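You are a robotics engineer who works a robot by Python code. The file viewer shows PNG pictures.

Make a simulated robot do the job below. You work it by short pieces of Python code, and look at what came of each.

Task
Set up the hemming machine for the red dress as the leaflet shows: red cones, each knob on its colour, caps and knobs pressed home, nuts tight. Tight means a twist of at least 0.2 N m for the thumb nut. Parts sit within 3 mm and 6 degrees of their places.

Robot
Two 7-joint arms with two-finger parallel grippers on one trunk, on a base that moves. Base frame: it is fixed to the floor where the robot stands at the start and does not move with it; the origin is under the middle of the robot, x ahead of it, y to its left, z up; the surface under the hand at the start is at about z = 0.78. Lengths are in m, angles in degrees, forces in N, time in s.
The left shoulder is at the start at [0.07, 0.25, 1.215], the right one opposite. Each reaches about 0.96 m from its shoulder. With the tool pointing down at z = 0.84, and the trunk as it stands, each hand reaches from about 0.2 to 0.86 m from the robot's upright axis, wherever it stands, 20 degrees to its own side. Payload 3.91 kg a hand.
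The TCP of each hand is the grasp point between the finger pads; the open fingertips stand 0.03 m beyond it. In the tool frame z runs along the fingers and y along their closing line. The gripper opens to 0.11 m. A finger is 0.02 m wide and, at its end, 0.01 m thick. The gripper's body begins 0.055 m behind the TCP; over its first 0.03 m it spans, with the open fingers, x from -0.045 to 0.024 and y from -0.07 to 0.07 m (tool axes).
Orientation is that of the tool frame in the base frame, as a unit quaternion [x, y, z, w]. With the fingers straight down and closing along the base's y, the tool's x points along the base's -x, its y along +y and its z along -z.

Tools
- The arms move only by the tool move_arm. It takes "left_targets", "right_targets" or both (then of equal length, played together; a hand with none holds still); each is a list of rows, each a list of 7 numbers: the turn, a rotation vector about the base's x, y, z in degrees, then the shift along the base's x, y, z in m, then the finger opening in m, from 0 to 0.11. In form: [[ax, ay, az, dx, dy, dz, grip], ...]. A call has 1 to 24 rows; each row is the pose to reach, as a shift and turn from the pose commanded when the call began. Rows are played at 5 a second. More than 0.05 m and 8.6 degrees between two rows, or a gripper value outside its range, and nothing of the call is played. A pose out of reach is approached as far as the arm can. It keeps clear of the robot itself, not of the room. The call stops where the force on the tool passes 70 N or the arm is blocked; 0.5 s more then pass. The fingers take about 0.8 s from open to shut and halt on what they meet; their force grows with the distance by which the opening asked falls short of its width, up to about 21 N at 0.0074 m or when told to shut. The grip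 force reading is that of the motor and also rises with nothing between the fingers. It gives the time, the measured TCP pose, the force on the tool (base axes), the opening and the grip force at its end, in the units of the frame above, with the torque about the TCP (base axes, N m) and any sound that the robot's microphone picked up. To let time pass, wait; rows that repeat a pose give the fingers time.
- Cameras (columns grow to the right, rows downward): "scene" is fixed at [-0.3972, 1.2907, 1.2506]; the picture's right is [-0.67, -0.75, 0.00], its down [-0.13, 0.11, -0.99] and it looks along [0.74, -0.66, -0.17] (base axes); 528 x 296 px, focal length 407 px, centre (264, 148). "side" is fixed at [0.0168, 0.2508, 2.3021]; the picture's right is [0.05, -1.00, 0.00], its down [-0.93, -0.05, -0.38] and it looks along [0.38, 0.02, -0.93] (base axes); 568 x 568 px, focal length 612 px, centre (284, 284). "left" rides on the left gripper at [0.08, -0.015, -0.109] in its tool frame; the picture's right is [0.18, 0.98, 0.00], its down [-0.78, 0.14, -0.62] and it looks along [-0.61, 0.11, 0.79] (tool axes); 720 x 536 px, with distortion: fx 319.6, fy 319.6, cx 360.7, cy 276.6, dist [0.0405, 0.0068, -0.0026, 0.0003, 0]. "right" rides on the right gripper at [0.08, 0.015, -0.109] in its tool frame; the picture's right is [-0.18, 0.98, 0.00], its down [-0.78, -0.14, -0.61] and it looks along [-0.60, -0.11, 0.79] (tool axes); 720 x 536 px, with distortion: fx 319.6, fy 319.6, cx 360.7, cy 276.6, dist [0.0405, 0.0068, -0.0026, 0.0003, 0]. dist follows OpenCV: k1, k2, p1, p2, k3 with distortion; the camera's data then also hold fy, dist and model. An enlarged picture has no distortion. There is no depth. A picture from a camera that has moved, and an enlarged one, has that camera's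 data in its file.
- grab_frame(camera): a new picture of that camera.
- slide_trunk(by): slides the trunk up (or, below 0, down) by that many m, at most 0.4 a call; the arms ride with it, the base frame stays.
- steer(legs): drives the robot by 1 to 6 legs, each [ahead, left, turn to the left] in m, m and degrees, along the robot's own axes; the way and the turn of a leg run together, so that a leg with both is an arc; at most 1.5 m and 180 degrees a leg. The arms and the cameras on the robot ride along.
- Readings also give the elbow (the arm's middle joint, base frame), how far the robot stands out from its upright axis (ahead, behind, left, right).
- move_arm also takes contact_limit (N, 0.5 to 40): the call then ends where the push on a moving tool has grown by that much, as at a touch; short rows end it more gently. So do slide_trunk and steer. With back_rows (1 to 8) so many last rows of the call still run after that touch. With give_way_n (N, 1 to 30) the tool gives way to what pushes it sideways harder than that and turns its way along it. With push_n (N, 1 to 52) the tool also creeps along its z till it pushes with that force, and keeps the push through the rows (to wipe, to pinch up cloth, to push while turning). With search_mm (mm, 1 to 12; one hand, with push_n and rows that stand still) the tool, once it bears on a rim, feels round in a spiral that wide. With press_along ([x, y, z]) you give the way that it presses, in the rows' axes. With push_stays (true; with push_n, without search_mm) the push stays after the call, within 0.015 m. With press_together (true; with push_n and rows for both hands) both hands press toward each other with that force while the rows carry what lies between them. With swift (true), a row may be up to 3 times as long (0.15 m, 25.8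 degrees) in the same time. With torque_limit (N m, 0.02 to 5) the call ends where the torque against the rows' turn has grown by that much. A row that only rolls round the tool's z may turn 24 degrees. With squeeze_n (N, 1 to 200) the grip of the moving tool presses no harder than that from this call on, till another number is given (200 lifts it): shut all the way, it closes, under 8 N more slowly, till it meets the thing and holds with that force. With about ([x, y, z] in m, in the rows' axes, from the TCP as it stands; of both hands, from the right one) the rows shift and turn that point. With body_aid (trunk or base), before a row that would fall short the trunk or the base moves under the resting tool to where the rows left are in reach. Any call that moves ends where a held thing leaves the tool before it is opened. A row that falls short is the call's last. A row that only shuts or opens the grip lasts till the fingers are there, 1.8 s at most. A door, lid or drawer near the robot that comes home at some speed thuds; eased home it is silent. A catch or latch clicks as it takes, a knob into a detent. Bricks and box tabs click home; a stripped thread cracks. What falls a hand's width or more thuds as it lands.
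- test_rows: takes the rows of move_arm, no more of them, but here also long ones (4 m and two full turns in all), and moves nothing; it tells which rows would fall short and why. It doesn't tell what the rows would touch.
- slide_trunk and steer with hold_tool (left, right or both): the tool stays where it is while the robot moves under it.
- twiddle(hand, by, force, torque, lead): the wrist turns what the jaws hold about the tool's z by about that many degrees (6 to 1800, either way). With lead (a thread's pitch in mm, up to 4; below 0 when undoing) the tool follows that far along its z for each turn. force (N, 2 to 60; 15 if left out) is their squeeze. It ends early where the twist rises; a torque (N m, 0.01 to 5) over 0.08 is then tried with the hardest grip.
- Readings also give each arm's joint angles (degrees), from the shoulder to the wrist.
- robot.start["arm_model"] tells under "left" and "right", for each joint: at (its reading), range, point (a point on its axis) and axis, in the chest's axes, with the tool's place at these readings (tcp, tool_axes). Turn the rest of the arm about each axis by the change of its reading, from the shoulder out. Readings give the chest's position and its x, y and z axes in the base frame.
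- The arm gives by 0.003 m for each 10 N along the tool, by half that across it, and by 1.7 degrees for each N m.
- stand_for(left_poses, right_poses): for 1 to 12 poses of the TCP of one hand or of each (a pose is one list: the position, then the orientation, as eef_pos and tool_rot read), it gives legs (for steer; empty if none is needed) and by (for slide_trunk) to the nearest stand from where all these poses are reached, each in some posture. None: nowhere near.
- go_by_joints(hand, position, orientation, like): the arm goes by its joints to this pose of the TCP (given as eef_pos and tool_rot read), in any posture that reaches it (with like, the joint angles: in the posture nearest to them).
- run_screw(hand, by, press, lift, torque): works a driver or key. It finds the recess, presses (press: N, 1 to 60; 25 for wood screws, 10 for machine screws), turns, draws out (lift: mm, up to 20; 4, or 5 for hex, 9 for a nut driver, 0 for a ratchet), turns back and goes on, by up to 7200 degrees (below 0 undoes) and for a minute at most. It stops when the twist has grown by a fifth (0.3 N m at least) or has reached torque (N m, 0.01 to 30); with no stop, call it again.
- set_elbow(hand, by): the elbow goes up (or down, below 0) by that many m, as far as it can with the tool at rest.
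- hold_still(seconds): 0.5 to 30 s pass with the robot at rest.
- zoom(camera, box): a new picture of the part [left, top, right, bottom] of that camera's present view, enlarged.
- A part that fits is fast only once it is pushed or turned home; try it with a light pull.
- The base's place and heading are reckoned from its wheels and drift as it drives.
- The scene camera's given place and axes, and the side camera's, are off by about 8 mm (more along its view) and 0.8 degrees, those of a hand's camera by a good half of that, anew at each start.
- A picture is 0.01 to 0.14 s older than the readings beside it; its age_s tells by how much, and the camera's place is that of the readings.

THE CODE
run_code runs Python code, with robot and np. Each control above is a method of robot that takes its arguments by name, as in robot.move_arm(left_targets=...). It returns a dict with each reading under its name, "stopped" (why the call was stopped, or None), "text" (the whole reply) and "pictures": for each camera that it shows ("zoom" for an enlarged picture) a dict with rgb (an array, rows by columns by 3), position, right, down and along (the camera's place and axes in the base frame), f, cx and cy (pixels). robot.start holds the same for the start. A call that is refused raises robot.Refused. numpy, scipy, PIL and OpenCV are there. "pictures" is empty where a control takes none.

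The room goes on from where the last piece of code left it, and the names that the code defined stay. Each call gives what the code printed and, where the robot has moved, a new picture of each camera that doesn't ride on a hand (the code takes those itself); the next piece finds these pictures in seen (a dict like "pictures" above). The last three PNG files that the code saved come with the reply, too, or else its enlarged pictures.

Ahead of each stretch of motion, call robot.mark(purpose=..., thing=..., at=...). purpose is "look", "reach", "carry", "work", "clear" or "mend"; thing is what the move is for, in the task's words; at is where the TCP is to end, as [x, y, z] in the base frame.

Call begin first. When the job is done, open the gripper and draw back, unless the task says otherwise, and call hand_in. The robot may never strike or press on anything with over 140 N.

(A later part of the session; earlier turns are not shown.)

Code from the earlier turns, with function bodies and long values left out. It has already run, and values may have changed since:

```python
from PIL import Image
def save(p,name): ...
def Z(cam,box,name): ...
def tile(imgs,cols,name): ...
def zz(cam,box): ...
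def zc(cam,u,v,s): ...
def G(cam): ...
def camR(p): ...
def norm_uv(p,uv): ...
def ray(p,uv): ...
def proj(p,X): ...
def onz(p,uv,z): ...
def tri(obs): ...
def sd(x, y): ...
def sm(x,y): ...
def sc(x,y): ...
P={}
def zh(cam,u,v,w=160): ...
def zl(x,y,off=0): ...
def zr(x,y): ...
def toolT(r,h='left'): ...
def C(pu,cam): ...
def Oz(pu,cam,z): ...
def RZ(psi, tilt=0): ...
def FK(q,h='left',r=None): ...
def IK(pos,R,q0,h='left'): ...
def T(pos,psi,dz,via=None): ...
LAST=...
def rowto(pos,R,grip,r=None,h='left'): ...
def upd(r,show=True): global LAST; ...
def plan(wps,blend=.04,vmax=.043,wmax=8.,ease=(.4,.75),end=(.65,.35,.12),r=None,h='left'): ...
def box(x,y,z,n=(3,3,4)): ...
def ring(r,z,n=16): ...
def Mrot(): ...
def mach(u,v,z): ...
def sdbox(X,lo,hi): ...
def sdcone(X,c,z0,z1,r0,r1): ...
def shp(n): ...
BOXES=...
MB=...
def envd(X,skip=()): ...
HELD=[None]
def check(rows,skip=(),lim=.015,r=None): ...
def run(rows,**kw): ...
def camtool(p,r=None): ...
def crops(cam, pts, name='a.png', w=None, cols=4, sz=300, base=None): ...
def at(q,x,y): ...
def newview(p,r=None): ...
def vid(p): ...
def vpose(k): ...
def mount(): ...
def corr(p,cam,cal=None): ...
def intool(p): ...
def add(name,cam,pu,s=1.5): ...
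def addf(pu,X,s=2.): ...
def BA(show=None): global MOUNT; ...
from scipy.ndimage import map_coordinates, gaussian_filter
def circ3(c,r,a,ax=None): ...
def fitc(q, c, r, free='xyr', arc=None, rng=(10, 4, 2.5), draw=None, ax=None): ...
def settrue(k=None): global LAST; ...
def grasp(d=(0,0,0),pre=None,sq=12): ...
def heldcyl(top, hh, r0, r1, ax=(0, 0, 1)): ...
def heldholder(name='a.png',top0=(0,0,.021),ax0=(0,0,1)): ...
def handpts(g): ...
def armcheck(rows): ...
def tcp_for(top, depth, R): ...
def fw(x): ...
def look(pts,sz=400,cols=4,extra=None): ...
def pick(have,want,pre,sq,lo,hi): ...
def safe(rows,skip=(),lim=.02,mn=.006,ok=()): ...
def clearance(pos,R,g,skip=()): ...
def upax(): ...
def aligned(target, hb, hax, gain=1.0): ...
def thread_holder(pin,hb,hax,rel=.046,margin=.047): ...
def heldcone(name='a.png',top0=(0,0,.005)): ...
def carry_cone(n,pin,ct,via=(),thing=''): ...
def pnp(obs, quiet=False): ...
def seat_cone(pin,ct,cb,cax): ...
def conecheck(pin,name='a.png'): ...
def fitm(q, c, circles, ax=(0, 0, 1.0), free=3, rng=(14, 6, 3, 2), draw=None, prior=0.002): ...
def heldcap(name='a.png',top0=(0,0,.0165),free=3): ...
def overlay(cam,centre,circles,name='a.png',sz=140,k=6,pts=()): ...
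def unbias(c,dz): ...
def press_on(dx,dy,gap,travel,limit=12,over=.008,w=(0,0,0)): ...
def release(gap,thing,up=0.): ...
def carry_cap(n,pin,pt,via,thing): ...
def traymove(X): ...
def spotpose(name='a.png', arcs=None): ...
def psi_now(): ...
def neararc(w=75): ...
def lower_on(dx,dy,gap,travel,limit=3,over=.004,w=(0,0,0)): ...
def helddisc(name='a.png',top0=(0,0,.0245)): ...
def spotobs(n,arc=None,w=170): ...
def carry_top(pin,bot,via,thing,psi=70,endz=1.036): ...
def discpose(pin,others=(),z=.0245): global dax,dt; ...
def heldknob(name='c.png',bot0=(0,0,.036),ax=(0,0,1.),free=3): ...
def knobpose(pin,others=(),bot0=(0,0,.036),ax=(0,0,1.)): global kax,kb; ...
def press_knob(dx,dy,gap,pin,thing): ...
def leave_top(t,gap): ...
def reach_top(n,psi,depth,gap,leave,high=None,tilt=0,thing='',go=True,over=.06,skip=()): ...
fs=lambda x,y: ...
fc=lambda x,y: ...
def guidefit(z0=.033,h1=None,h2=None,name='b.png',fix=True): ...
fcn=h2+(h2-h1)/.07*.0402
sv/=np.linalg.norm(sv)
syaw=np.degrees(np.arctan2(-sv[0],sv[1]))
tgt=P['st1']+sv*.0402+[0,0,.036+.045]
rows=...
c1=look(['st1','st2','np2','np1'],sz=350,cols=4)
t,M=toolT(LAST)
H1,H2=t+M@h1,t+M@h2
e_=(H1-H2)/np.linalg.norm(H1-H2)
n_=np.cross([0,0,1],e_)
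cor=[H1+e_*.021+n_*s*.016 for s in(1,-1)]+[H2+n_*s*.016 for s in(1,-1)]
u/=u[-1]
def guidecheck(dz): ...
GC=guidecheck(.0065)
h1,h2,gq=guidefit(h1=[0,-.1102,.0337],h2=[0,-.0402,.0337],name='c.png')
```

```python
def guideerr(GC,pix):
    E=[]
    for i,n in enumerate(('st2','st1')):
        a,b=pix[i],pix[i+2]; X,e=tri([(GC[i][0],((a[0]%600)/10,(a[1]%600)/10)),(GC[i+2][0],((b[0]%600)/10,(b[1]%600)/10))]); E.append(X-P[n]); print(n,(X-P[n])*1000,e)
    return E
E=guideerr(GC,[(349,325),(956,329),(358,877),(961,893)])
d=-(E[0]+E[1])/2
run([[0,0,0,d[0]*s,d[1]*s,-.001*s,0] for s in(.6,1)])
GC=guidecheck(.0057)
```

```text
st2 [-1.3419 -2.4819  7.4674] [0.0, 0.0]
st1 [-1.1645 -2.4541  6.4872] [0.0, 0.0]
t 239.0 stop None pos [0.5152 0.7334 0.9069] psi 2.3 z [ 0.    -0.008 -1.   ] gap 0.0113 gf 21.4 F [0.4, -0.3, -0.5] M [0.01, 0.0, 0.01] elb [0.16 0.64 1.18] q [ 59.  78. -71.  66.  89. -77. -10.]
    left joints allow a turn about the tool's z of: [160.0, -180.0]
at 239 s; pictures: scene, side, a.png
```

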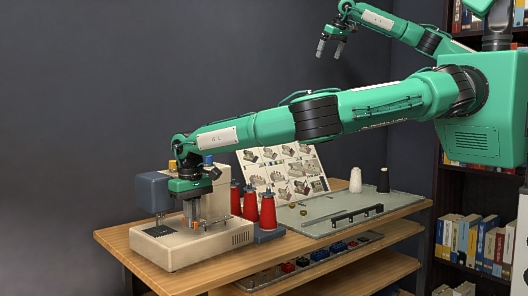

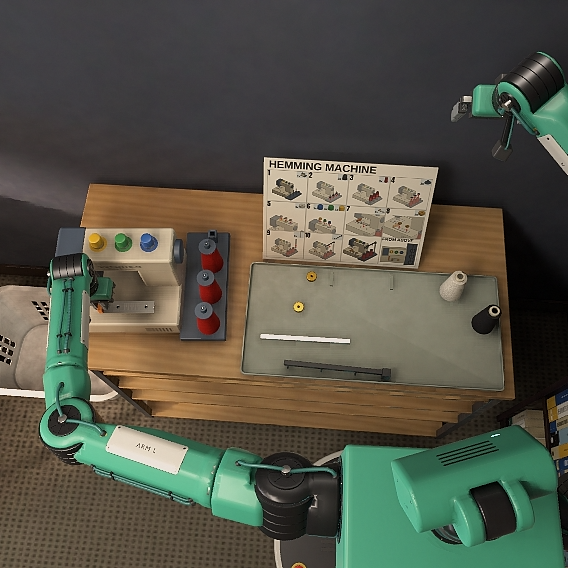

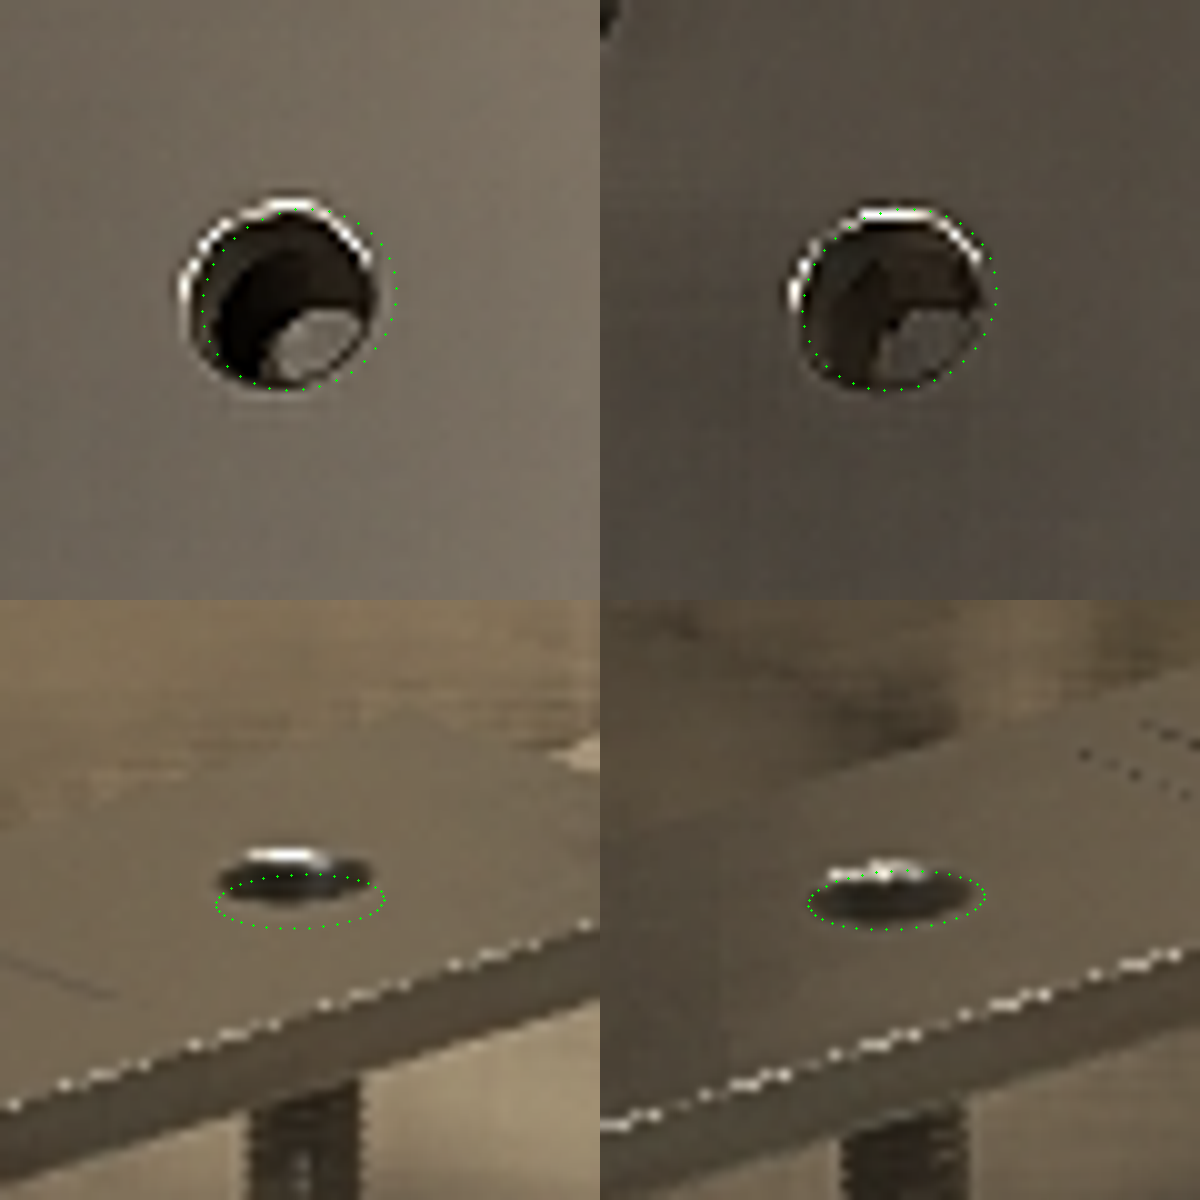

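```python
E=guideerr(GC,[(279,293),(885,298),(295,876),(895,894)])
r=run([[0,0,0,.0001,-.0002,-z,0] for z in(.002,.004,.006,.009,.013,.017,.020,.0225)],contact_limit=6)
q2,d2=overlay('scene',(P['st1']+P['st2'])/2-[0,0,.005],[(np.r_[P[n][:2],.851],.004) for n in('st1','st2')],'b.png',sz=290,k=4)
save(G('left'),'a.png')
```

```text
st2 [-0.2643  0.4959  7.1565] [0.0, 0.0]
st1 [-0.2262  0.3658  6.1974] [0.1, 0.1]
t 241.3 stop stopped in row 8 (left hand): the force on the tool changed by as much as was asked; the commanded pose now lies on the row's line, as far along as the tool got pos [0.5166 0.7346 0.8858] psi 2.2 z [ 0.002 -0.008 -1.   ] gap 0.0113 gf 21.4 F [-1.5, -0.8, 2.3] M [0.02, -0.02, -0.02] elb [0.17 0.63 1.18] q [ 57.  76. -71.  65.  89. -75. -11.]
    left joints allow a turn about the tool's z of: [160.0, -180.0] | stopped in row 8 (left hand): the force on the tool changed by as much as was asked; the commanded pose now lies on the row's line, as far along as the tool got
at 241 s; pictures: scene, side, b.png, a.png
```

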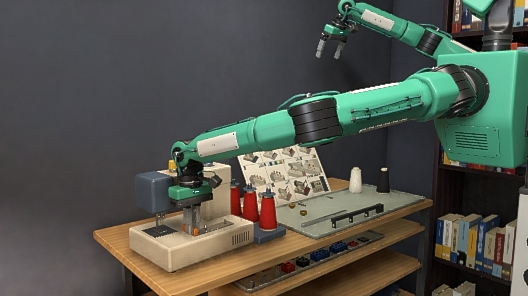

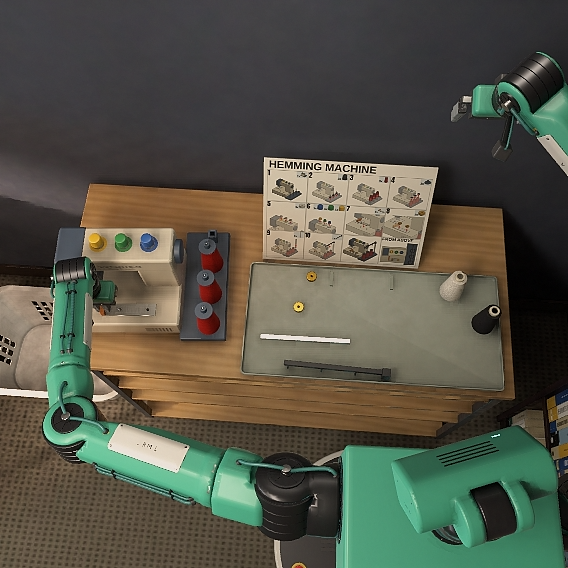

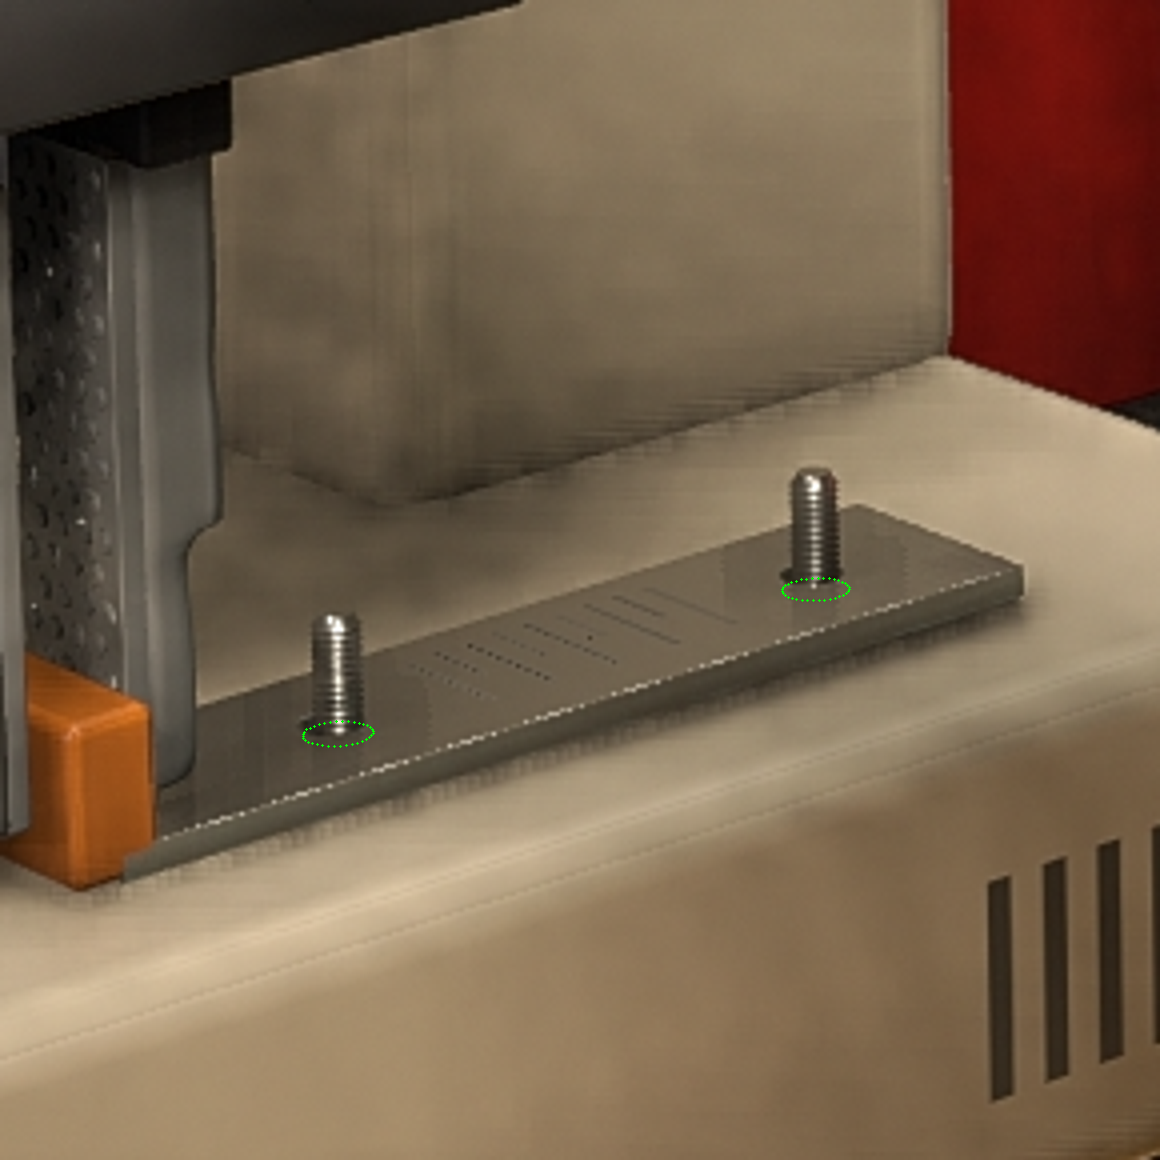

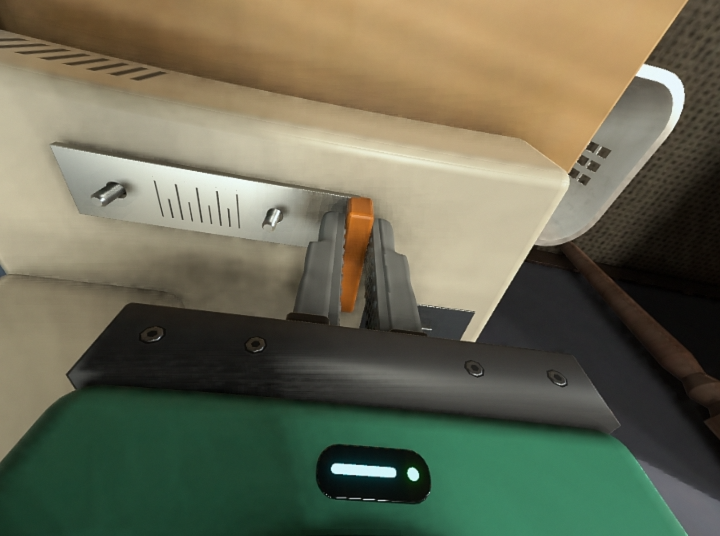

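```python
c3=crops('side',{'nutA':P['nutA'],'nutB':P['nutB']},'a.png',sz=100)
tile([np.array(Image.fromarray(c3[n]['rgb']).resize((700,700),Image.BICUBIC)) for n in c3],2,'a.png')
def nutyaw(q,c):
    a=np.radians(np.arange(0,360,2.)); rs=np.arange(.0112,.0145,.00005); im=np.log(gaussian_filter(q['rgb'].astype(float),(.6,.6,0))+12); R=[]
    for an in a:
        uv=proj(q,c+np.outer(rs,[np.cos(an),np.sin(an),0])); pr=np.stack([map_coordinates(im[...,k],[uv[:,1]-.5,uv[:,0]-.5],order=1) for k in range(3)],-1)
        R.append(rs[np.linalg.norm(np.gradient(pr,axis=0),axis=1).argmax()])
    R=np.array(R); R=np.clip(R-gaussian_filter(R,8,mode='wrap'),-.0004,.0004); z=(R*np.exp(12j*a)).mean(); return np.degrees(np.angle(z))/12,abs(z)*2000
for n in c3: print(n,'vertex at',nutyaw(corr(c3[n],'side'),P[n]-[0,0,.0004]))
p=zh('left',130,270,200); save(p,'b.png'); COLQ=corr(p,'left')
S2=zc('side',140,270,95); save(S2,'c.png')
```

```text
nutA vertex at (np.float64(-5.4554974970999774), np.float64(0.11926147742638375))
nutB vertex at (np.float64(5.949239954099785), np.float64(0.14239319188537938))
at 241 s; pictures: a.png, b.png, c.png
```

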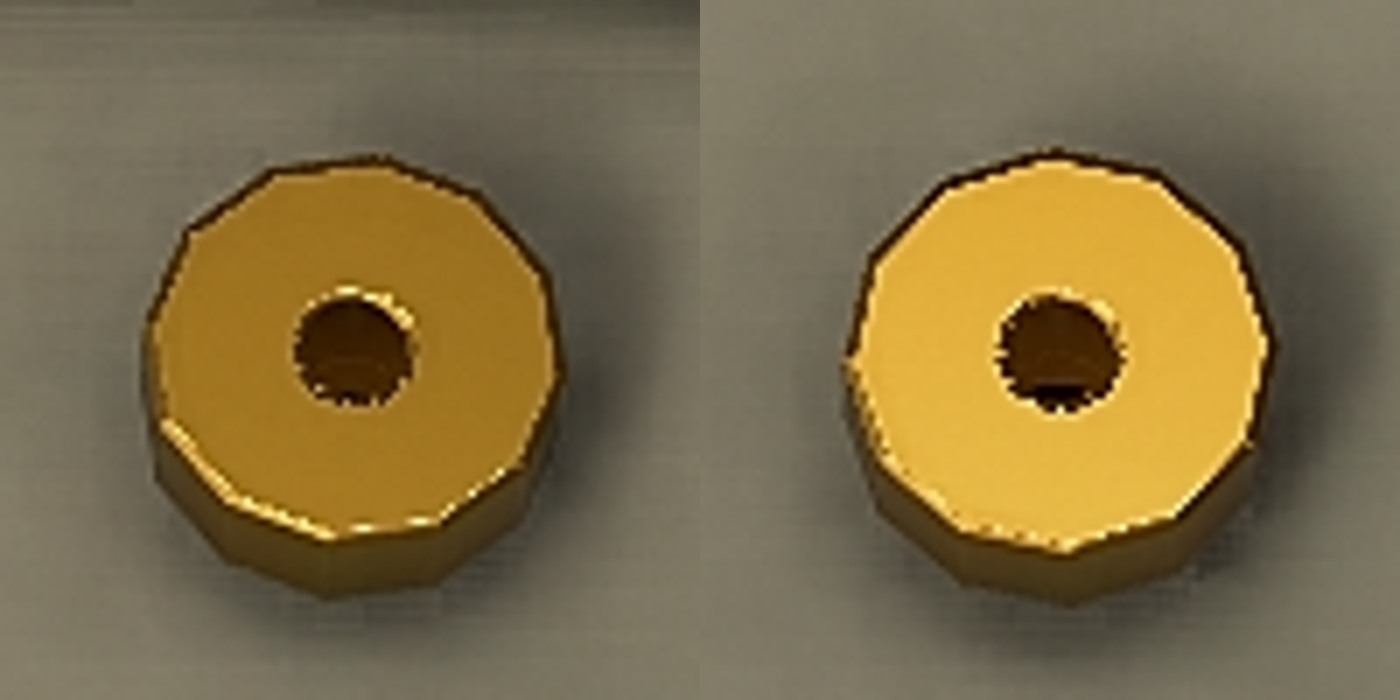

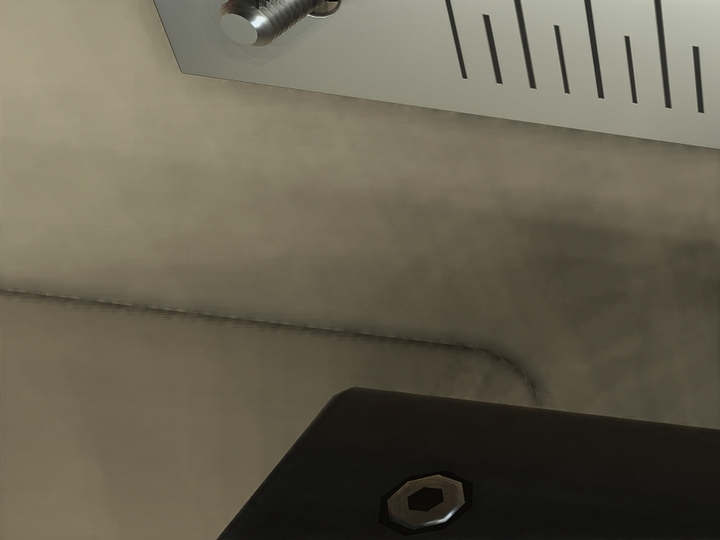

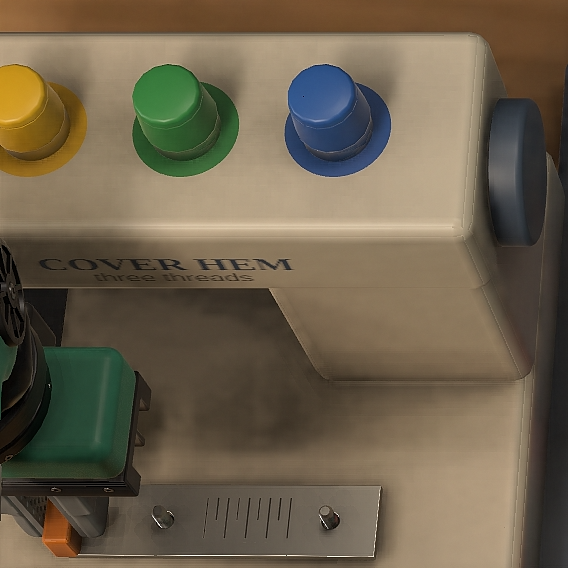

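```python
def muv(X): return (np.array(X)-np.r_[P['pin2'][:2],0])@Mrot()
print('column foot',muv(Oz((S2,(420,381)),'side',.848)),muv(onz(COLQ,(250,320),.848)),'arm edge',muv(Oz((S2,(300,238)),'side',.996)),'studs',muv(P['st1']),muv(P['st2']))
release(.028,'hem guide',.0007); t,M=toolT(LAST)
gc=muv(P['st1']); MB['gplate']=([gc[0]-.016,gc[1]-.09,.848],[gc[0]+.016,gc[1]+.04,.851]); MB['gfence']=([gc[0]-.016,gc[1]+.034,.848],[gc[0]+.045,gc[1]+.046,.8675])
def leave_bed(t,gap,psi=None): return [(t+[0,0,.04],None,None,.02),(np.r_[t[0]-.02,t[1]-.04,1.0],None,gap,.05),(np.r_[.49,.45,1.01],None if psi is None else RZ(psi),gap,.06)]
rows=reach_top('nutB',21,.003,.042,leave_bed(t,.042,15),thing='first thumb nut',over=.06,skip=['gfence','gplate'],high=.95)
t,M=toolT(LAST); n0=M.T@(P['nutB']-t); print(n0)
u,v=proj(intool(G('left')),n0+[0,0,.004])[0]; NP=zh('left',u,v,120); save(NP,'b.png')
q2,d2=overlay('scene',P['nutA']-[0,0,.007],[(P['nutA'],.013),(P['nutA']-[0,0,.0144],.008)],'c.png',sz=80,k=10)
q2,d2=overlay('scene',(P['st1']+P['st2'])/2-[0,0,.005],[(np.r_[P[n][:2],.851],.004) for n in('st1','st2')],'a.png',sz=290,k=3)
```

```text
column foot [0.0057 0.1189 0.848 ] [0.0067 0.1217 0.848 ] arm edge [0.0063 0.1378 0.996 ] studs [-0.0596  0.22    0.8659] [-0.0596  0.15    0.8659]
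t 242.0 stop None pos [0.5174 0.7342 0.8863] psi 2.2 z [ 0.002 -0.008 -1.   ] gap 0.0283 gf 0.1 F [0.7, -0.3, 1.0] M [-0.03, -0.02, -0.04] elb [0.17 0.63 1.18] q [ 57.  76. -71.  65.  89. -75. -11.]
    left joints allow a turn about the tool's z of: [160.0, -180.0]
19 rows; close: {'finger-bed': (13.2, 0), 'finger-st1': (13.8, 0), 'body-marm': (16.3, 0), 'body-head': (12.3, 0), 'wrist-marm': (16.9, 0), 'wrist-head': (14.7, 0), 'finger-tray': (13.4, 18)}
arm (np.float64(0.049), 'head', 0) ik err 0.0 q [ 57.  45. -77.  98.  66. -83.  72.] elbow [0.32 0.52 1.07]
t 246.3 stop None pos [0.5659 0.2474 0.8237] psi 21.1 z [-0.006  0.001 -1.   ] gap 0.0415 gf 0.1 F [1.0, -0.5, -0.2] M [0.0, 0.02, -0.02] elb [0.32 0.52 1.07] q [ 57.  45. -77.  98.  66. -82.  72.]
    left joints allow a turn about the tool's z of: [250.0, -130.0]
[ 0.0001 -0.0012  0.0263]
at 246 s; pictures: scene, side, b.png, c.png, a.png
```

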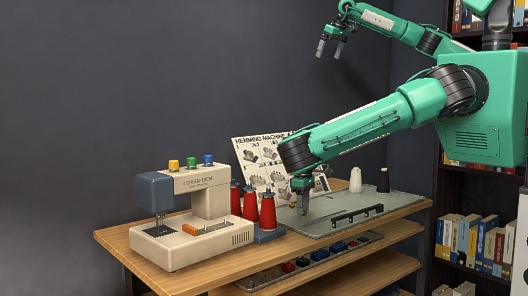

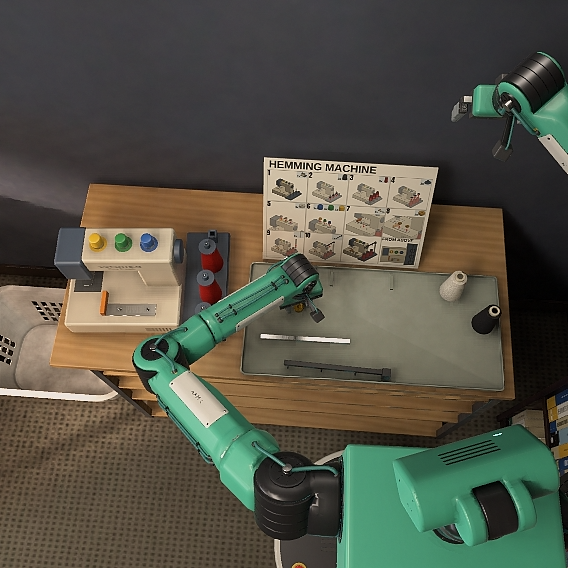

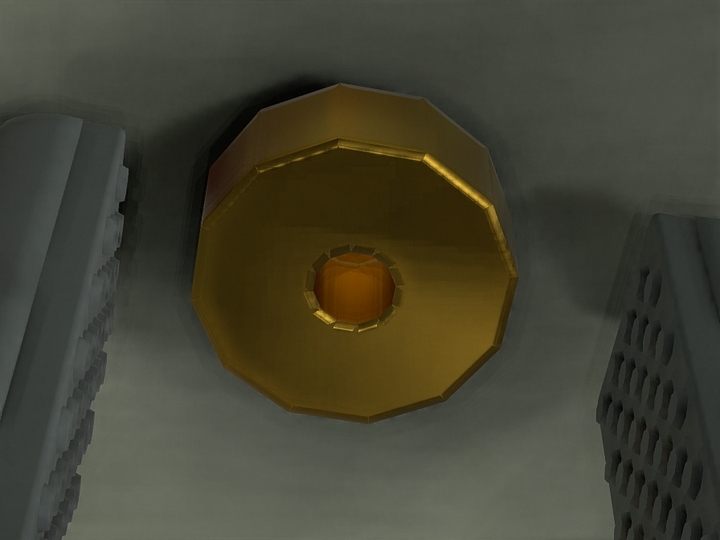

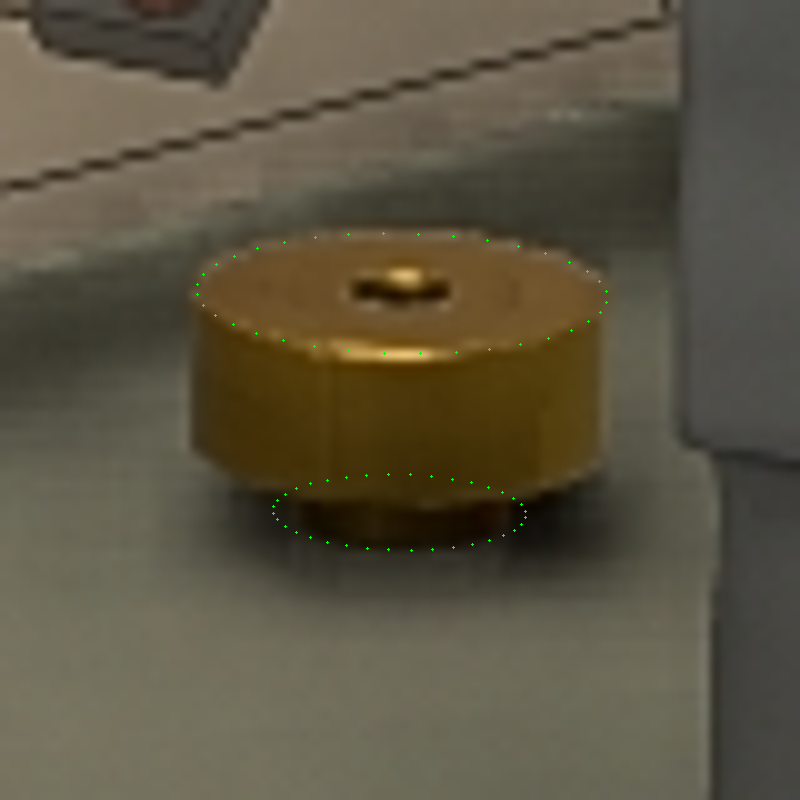

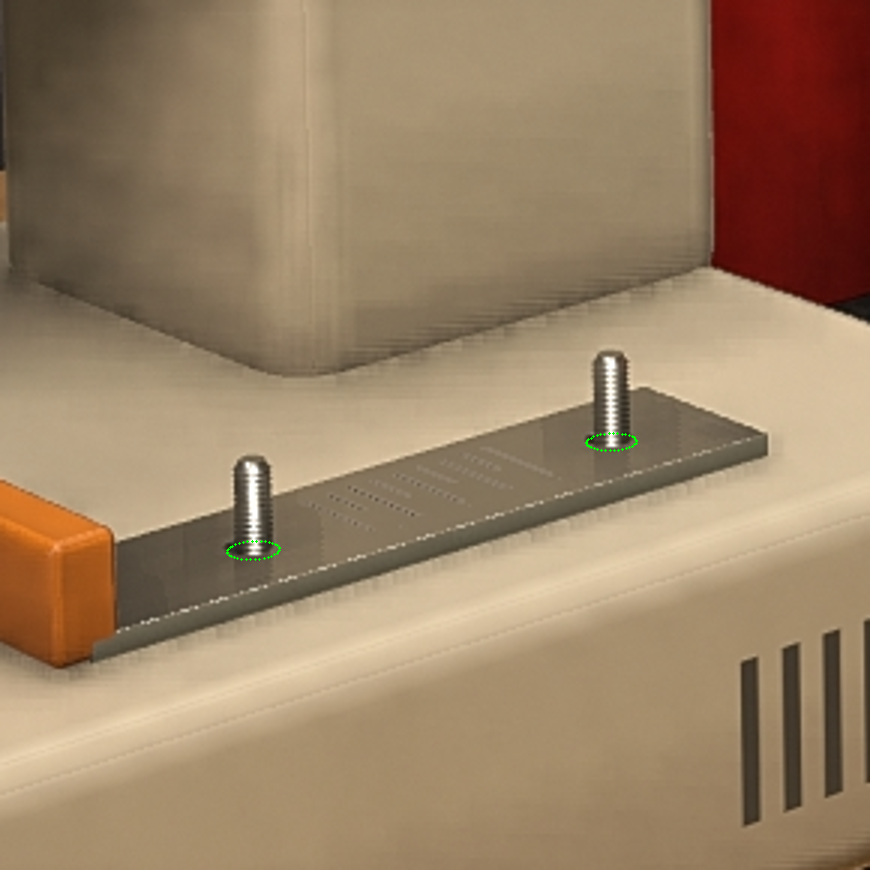

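```python
import inspect
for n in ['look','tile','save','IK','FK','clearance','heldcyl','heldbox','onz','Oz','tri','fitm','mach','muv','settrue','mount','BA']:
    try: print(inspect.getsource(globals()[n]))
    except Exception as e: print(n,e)
save(G('left'),'a.png') if False else Image.fromarray(G('left')['rgb']).save('a.png')
Image.fromarray(G('side')['rgb']).save('b.png')
Image.fromarray(G('scene')['rgb']).save('c.png')
```

```text
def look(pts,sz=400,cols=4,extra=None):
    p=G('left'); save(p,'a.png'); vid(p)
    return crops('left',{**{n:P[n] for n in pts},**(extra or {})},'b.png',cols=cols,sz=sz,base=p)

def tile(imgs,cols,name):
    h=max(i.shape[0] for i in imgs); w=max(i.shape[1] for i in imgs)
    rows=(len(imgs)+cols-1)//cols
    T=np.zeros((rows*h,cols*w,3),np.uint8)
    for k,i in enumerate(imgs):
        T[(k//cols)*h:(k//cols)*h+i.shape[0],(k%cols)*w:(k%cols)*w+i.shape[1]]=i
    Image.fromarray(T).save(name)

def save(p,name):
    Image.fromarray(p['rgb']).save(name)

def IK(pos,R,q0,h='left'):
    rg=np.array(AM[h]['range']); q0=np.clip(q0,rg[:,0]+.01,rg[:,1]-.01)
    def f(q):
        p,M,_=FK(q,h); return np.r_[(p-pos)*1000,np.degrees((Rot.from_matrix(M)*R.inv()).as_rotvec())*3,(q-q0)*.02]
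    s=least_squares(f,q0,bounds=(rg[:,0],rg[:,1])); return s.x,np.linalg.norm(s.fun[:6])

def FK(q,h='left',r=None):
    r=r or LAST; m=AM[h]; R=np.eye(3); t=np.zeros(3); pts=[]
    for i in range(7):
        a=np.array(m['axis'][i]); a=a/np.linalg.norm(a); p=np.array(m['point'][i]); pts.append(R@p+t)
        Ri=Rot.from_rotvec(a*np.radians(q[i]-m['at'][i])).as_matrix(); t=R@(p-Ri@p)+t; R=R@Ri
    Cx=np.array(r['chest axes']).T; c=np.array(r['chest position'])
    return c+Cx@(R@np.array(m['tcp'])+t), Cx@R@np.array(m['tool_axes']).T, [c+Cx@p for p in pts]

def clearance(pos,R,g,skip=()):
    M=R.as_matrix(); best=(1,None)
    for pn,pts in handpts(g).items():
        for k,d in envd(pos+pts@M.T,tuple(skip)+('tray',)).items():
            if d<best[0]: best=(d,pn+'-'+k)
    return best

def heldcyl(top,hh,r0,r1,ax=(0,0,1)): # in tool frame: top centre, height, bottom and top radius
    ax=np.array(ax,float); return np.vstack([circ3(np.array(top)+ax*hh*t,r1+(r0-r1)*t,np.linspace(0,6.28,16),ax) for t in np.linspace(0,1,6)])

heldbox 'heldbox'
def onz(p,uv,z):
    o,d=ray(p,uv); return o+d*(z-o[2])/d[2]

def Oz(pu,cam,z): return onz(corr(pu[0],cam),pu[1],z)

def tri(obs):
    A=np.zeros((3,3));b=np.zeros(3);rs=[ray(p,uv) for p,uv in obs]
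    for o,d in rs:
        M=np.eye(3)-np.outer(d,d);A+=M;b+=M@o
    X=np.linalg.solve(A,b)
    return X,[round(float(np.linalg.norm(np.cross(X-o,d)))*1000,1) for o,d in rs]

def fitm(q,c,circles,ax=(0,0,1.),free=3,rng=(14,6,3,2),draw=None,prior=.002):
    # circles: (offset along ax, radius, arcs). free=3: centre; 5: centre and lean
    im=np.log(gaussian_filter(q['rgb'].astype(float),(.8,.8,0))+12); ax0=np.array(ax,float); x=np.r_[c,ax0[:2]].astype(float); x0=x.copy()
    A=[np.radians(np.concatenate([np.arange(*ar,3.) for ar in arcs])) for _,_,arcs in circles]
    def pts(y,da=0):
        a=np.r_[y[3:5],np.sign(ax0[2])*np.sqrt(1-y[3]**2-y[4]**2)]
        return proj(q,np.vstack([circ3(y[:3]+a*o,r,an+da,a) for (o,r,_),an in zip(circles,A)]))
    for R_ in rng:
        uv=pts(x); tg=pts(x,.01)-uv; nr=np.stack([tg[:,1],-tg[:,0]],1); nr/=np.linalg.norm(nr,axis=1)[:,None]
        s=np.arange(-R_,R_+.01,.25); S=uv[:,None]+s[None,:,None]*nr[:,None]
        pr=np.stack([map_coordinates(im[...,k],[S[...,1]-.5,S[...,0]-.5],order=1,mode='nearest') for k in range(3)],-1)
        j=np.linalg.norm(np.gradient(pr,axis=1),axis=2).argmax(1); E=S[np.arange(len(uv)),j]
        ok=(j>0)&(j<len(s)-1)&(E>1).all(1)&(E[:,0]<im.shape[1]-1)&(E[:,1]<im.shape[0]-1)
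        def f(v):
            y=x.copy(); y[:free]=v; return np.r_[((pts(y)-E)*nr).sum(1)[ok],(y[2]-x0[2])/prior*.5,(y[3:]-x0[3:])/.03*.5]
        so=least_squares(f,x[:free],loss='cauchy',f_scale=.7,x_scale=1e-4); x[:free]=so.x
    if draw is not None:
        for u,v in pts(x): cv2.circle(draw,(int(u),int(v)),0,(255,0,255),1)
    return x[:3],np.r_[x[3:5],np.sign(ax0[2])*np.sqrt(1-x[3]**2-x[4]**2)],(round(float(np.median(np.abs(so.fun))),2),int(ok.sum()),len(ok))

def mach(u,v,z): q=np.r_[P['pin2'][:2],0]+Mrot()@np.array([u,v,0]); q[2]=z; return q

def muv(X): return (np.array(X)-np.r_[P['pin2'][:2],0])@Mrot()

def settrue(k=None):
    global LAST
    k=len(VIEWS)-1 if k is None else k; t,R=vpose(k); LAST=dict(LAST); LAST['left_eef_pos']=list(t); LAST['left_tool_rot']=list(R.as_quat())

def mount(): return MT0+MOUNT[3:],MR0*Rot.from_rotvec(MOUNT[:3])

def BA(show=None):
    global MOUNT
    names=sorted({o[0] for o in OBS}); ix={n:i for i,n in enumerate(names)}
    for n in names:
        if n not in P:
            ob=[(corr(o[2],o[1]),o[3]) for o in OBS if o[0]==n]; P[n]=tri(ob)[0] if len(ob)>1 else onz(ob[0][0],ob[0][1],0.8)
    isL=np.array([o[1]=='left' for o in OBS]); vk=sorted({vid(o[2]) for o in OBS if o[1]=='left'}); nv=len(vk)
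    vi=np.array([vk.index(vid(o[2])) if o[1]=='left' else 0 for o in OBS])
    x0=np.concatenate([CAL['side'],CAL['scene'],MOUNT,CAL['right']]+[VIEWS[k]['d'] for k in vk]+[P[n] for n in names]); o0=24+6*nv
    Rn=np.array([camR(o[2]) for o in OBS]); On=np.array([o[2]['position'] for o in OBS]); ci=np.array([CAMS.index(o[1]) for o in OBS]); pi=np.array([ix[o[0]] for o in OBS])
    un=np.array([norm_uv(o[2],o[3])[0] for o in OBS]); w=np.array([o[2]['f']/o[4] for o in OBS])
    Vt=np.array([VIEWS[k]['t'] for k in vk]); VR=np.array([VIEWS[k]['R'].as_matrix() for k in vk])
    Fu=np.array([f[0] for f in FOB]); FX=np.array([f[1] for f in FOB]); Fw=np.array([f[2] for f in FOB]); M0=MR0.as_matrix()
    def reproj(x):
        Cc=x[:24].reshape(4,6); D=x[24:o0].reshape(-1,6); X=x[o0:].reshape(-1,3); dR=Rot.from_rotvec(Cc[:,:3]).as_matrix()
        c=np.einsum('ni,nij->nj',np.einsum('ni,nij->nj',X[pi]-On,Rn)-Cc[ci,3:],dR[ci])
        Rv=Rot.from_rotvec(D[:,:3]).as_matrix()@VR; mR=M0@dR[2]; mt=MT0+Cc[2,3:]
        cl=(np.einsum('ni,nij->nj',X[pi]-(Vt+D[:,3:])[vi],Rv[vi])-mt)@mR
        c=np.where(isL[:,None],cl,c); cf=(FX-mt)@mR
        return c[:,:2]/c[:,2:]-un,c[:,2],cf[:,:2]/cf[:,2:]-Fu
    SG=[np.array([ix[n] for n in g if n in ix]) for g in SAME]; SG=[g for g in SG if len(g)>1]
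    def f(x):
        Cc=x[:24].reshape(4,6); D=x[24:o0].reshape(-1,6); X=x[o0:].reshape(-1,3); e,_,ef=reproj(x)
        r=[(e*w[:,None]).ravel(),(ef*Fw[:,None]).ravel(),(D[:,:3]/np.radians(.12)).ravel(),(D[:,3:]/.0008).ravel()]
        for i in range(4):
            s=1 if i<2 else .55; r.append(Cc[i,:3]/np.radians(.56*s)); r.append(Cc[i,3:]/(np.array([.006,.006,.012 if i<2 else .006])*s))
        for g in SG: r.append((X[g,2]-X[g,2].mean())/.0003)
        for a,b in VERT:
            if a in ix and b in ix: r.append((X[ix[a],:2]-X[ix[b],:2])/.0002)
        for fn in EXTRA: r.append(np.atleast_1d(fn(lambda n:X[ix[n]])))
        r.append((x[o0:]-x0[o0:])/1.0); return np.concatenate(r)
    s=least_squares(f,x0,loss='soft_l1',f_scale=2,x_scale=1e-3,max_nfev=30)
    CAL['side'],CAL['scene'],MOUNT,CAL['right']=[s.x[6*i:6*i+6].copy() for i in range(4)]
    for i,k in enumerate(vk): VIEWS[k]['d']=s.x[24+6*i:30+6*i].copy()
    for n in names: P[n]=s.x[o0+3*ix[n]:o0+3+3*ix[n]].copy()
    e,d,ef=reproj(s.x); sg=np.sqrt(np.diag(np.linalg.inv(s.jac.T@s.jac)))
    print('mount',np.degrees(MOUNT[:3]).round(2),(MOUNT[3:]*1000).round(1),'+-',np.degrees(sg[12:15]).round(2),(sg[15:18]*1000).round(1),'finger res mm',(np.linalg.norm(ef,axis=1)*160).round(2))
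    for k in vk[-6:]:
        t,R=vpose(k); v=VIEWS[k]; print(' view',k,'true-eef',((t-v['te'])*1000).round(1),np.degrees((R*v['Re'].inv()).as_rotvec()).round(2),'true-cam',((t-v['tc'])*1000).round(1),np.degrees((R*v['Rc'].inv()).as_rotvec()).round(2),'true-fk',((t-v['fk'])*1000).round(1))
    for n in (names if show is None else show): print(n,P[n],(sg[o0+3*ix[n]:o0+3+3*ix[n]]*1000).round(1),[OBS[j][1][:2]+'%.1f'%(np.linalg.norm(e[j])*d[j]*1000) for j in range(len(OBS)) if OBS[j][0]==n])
at 246 s; pictures: a.png, b.png, c.png
```

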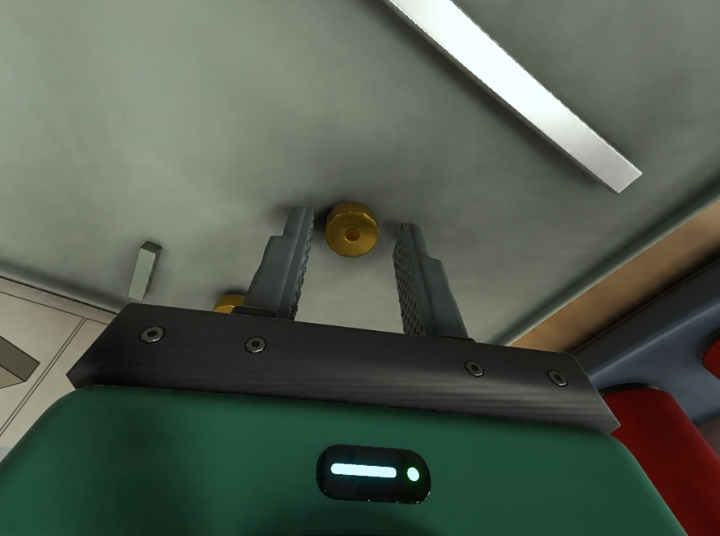

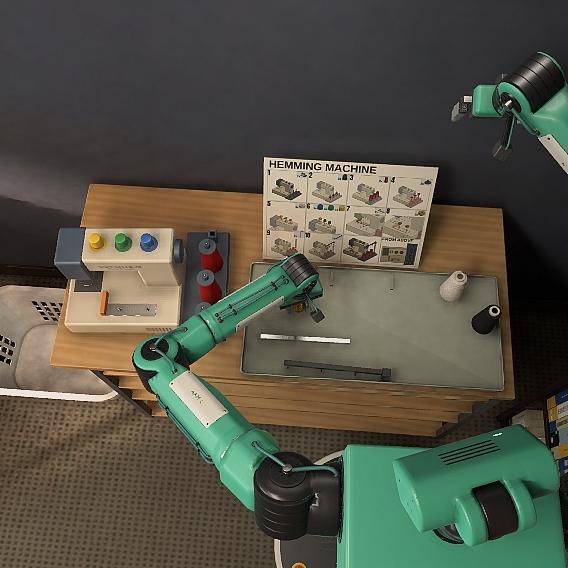

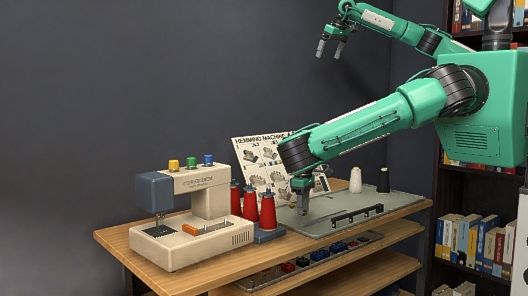

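```python
p=zz('side',[340,190,440,290]); save(p,'a.png')
p=zz('side',[255,205,355,285]); save(p,'b.png')
NP=zh('left',353,232,120); save(NP,'c.png')
t,M=toolT(LAST); print(t,M.round(3),psi_now(),P['nutB'],P['nutA'],LAST['left_joint angles'])
print({k:LAST[k] for k in LAST if k not in('pictures','text')})
```

```text
[0.5659 0.2474 0.8237] [[-0.933 -0.36  -0.006]
 [-0.36   0.933  0.001]
 [ 0.006  0.003 -1.   ]] 21.09098292995309 [0.5661 0.2463 0.7974] [0.6542 0.2151 0.7974] [56.9, 45.3, -76.8, 97.6, 65.9, -82.4, 72.4]
{'stopped': None, 't': 246.3, 'left_eef_pos': [0.5659, 0.2474, 0.8237], 'left_tool_rot': [-0.183, 0.983, 0.001, -0.003], 'left_ft_force': [1.0, -0.5, -0.2], 'left_moment': [0.0, 0.02, -0.02], 'left_finger_gap': 0.0415, 'left_grip_force': 0.1, 'left_joint angles': [56.9, 45.3, -76.8, 97.6, 65.9, -82.4, 72.4], 'left_elbow': [0.3212, 0.5198, 1.0742], 'right_eef_pos': [0.7382, -0.0891, 1.3881], 'right_tool_rot': [0.0, 0.976, -0.002, 0.218], 'right_ft_force': [-0.8, -0.4, -0.3], 'right_moment': [0.02, -0.01, 0.0], 'right_finger_gap': 0.1098, 'right_grip_force': 0.0, 'right_joint angles': [117.7, 15.1, -86.1, 59.7, -90.4, 95.2, -135.4], 'right_elbow': [0.4166, -0.3363, 1.417], "left joints allow a turn about the tool's z of": [250.0, -130.0], 'trunk travel left (down, up)': [-0.666, 0.274], 'robot x, y, heading': [0.0002, 0.0017, -0.1], 'stands out': [0.76, 0.29, 0.601, 0.41], 'chest position': [0.0058, 0.0009, 1.2306], 'chest axes': [[1.0, -0.0001, -0.0043], [0.0001, 1.0, -0.0008], [0.0043, 0.0008, 1.0]]}
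at 246 s; pictures: a.png, b.png, c.png
```

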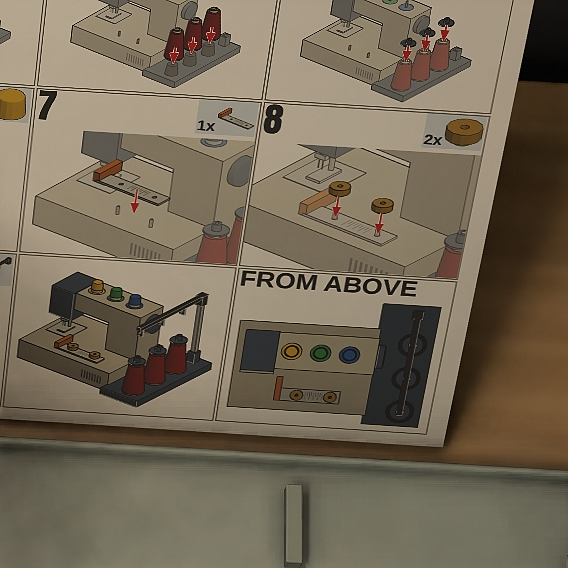

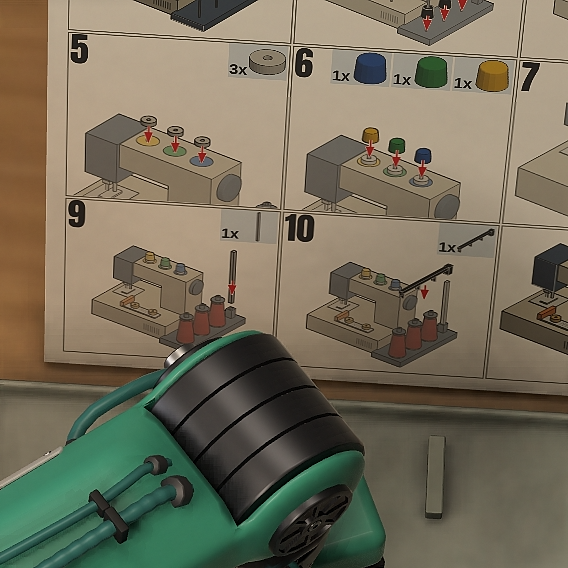

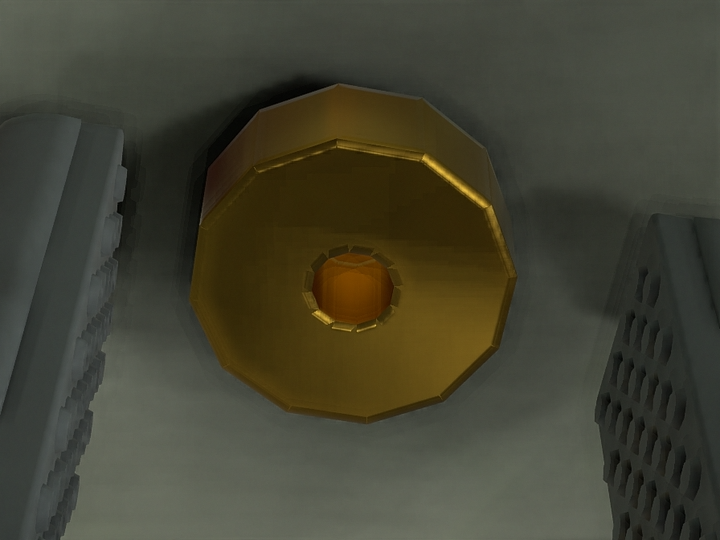

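```python
t,M=toolT(LAST); ztop=(M.T@(P['nutB']-t))[2]
q=intool(NP); have=onz(q,(354,288),ztop); print(ztop,have)
V=[(337,139),(425,153),(492,204),(518,274),(500,346),(445,401),(367,423),(289,409),(222,366),(190,297),(199,226),(254,167)]
for z in(.024,.026,.028):
    X=np.array([onz(q,v,z) for v in V]); c=X.mean(0); print(z,c,np.linalg.norm((X-c)[:,:2],axis=1).mean(),(np.degrees(np.arctan2(*(X-c)[:,1::-1].T))%30).round(0))
```

```text
0.02631856269463128 [ 0.0006 -0.0016  0.0263]
0.024 [ 0.002  -0.0018  0.024 ] 0.013065822426956511 [15. 16. 16. 15. 15. 16. 16. 15. 16. 16. 15. 15.]
0.026 [ 0.0008 -0.0017  0.026 ] 0.01326347302977387 [15. 16. 16. 15. 15. 16. 16. 15. 16. 16. 15. 15.]
0.028 [-0.0004 -0.0015  0.028 ] 0.013461123632591233 [15. 16. 16. 15. 15. 16. 16. 15. 16. 16. 15. 15.]
at 246 s; pictures: none, as the robot has not moved
```

```python
r=pick([.0006,-.0016,.0265],[0,0,.0215],.034,200,.022,.029)
print(r['text'])
NP=zh('left',353,232,120); save(NP,'c.png')
```

```text
t 247.0 stop None pos [0.5669 0.2449 0.8214] psi 21.2 z [-0.006  0.001 -1.   ] gap 0.0253 gf 21.3 F [0.0, 1.2, 5.4] M [0.04, -0.04, 0.01] elb [0.32 0.52 1.07] q [ 57.  45. -77.  97.  66. -82.  72.]
    left joints allow a turn about the tool's z of: [250.0, -130.0]
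t: 247.0
left_eef_pos: [0.5669, 0.2449, 0.8214]
left_tool_rot: [-0.184, 0.983, 0.001, -0.003]
left_ft_force: [0.0, 1.2, 5.4]
left_moment: [0.04, -0.04, 0.01]
left_finger_gap: 0.0253
left_grip_force: 21.3
left_joint angles: [56.8, 44.9, -76.8, 97.2, 65.7, -82.3, 72.4]
left_elbow: [0.3218, 0.5206, 1.0721]
right_eef_pos: [0.7379, -0.089, 1.3882]
right_tool_rot: [0.0, 0.976, -0.002, 0.218]
right_ft_force: [-1.0, -0.6, 0.4]
right_moment: [0.02, 0.03, -0.01]
right_finger_gap: 0.1098
right_grip_force: 0.1
right_joint angles: [117.7, 15.1, -86.1, 59.7, -90.4, 95.1, -135.4]
right_elbow: [0.4166, -0.3363, 1.417]
left joints allow a turn about the tool's z of: [250.0, -130.0]
trunk travel left (down, up): [-0.666, 0.274]
robot x, y, heading: [0.0002, 0.0017, -0.1]
stands out: [0.76, 0.29, 0.599, 0.41]
chest position: [0.0054, 0.001, 1.2307]
chest axes: [[1.0, 0.0001, -0.0039], [-0.0001, 1.0, -0.0008], [0.0039, 0.0008, 1.0]]
at 247 s; pictures: scene, side, c.png
```

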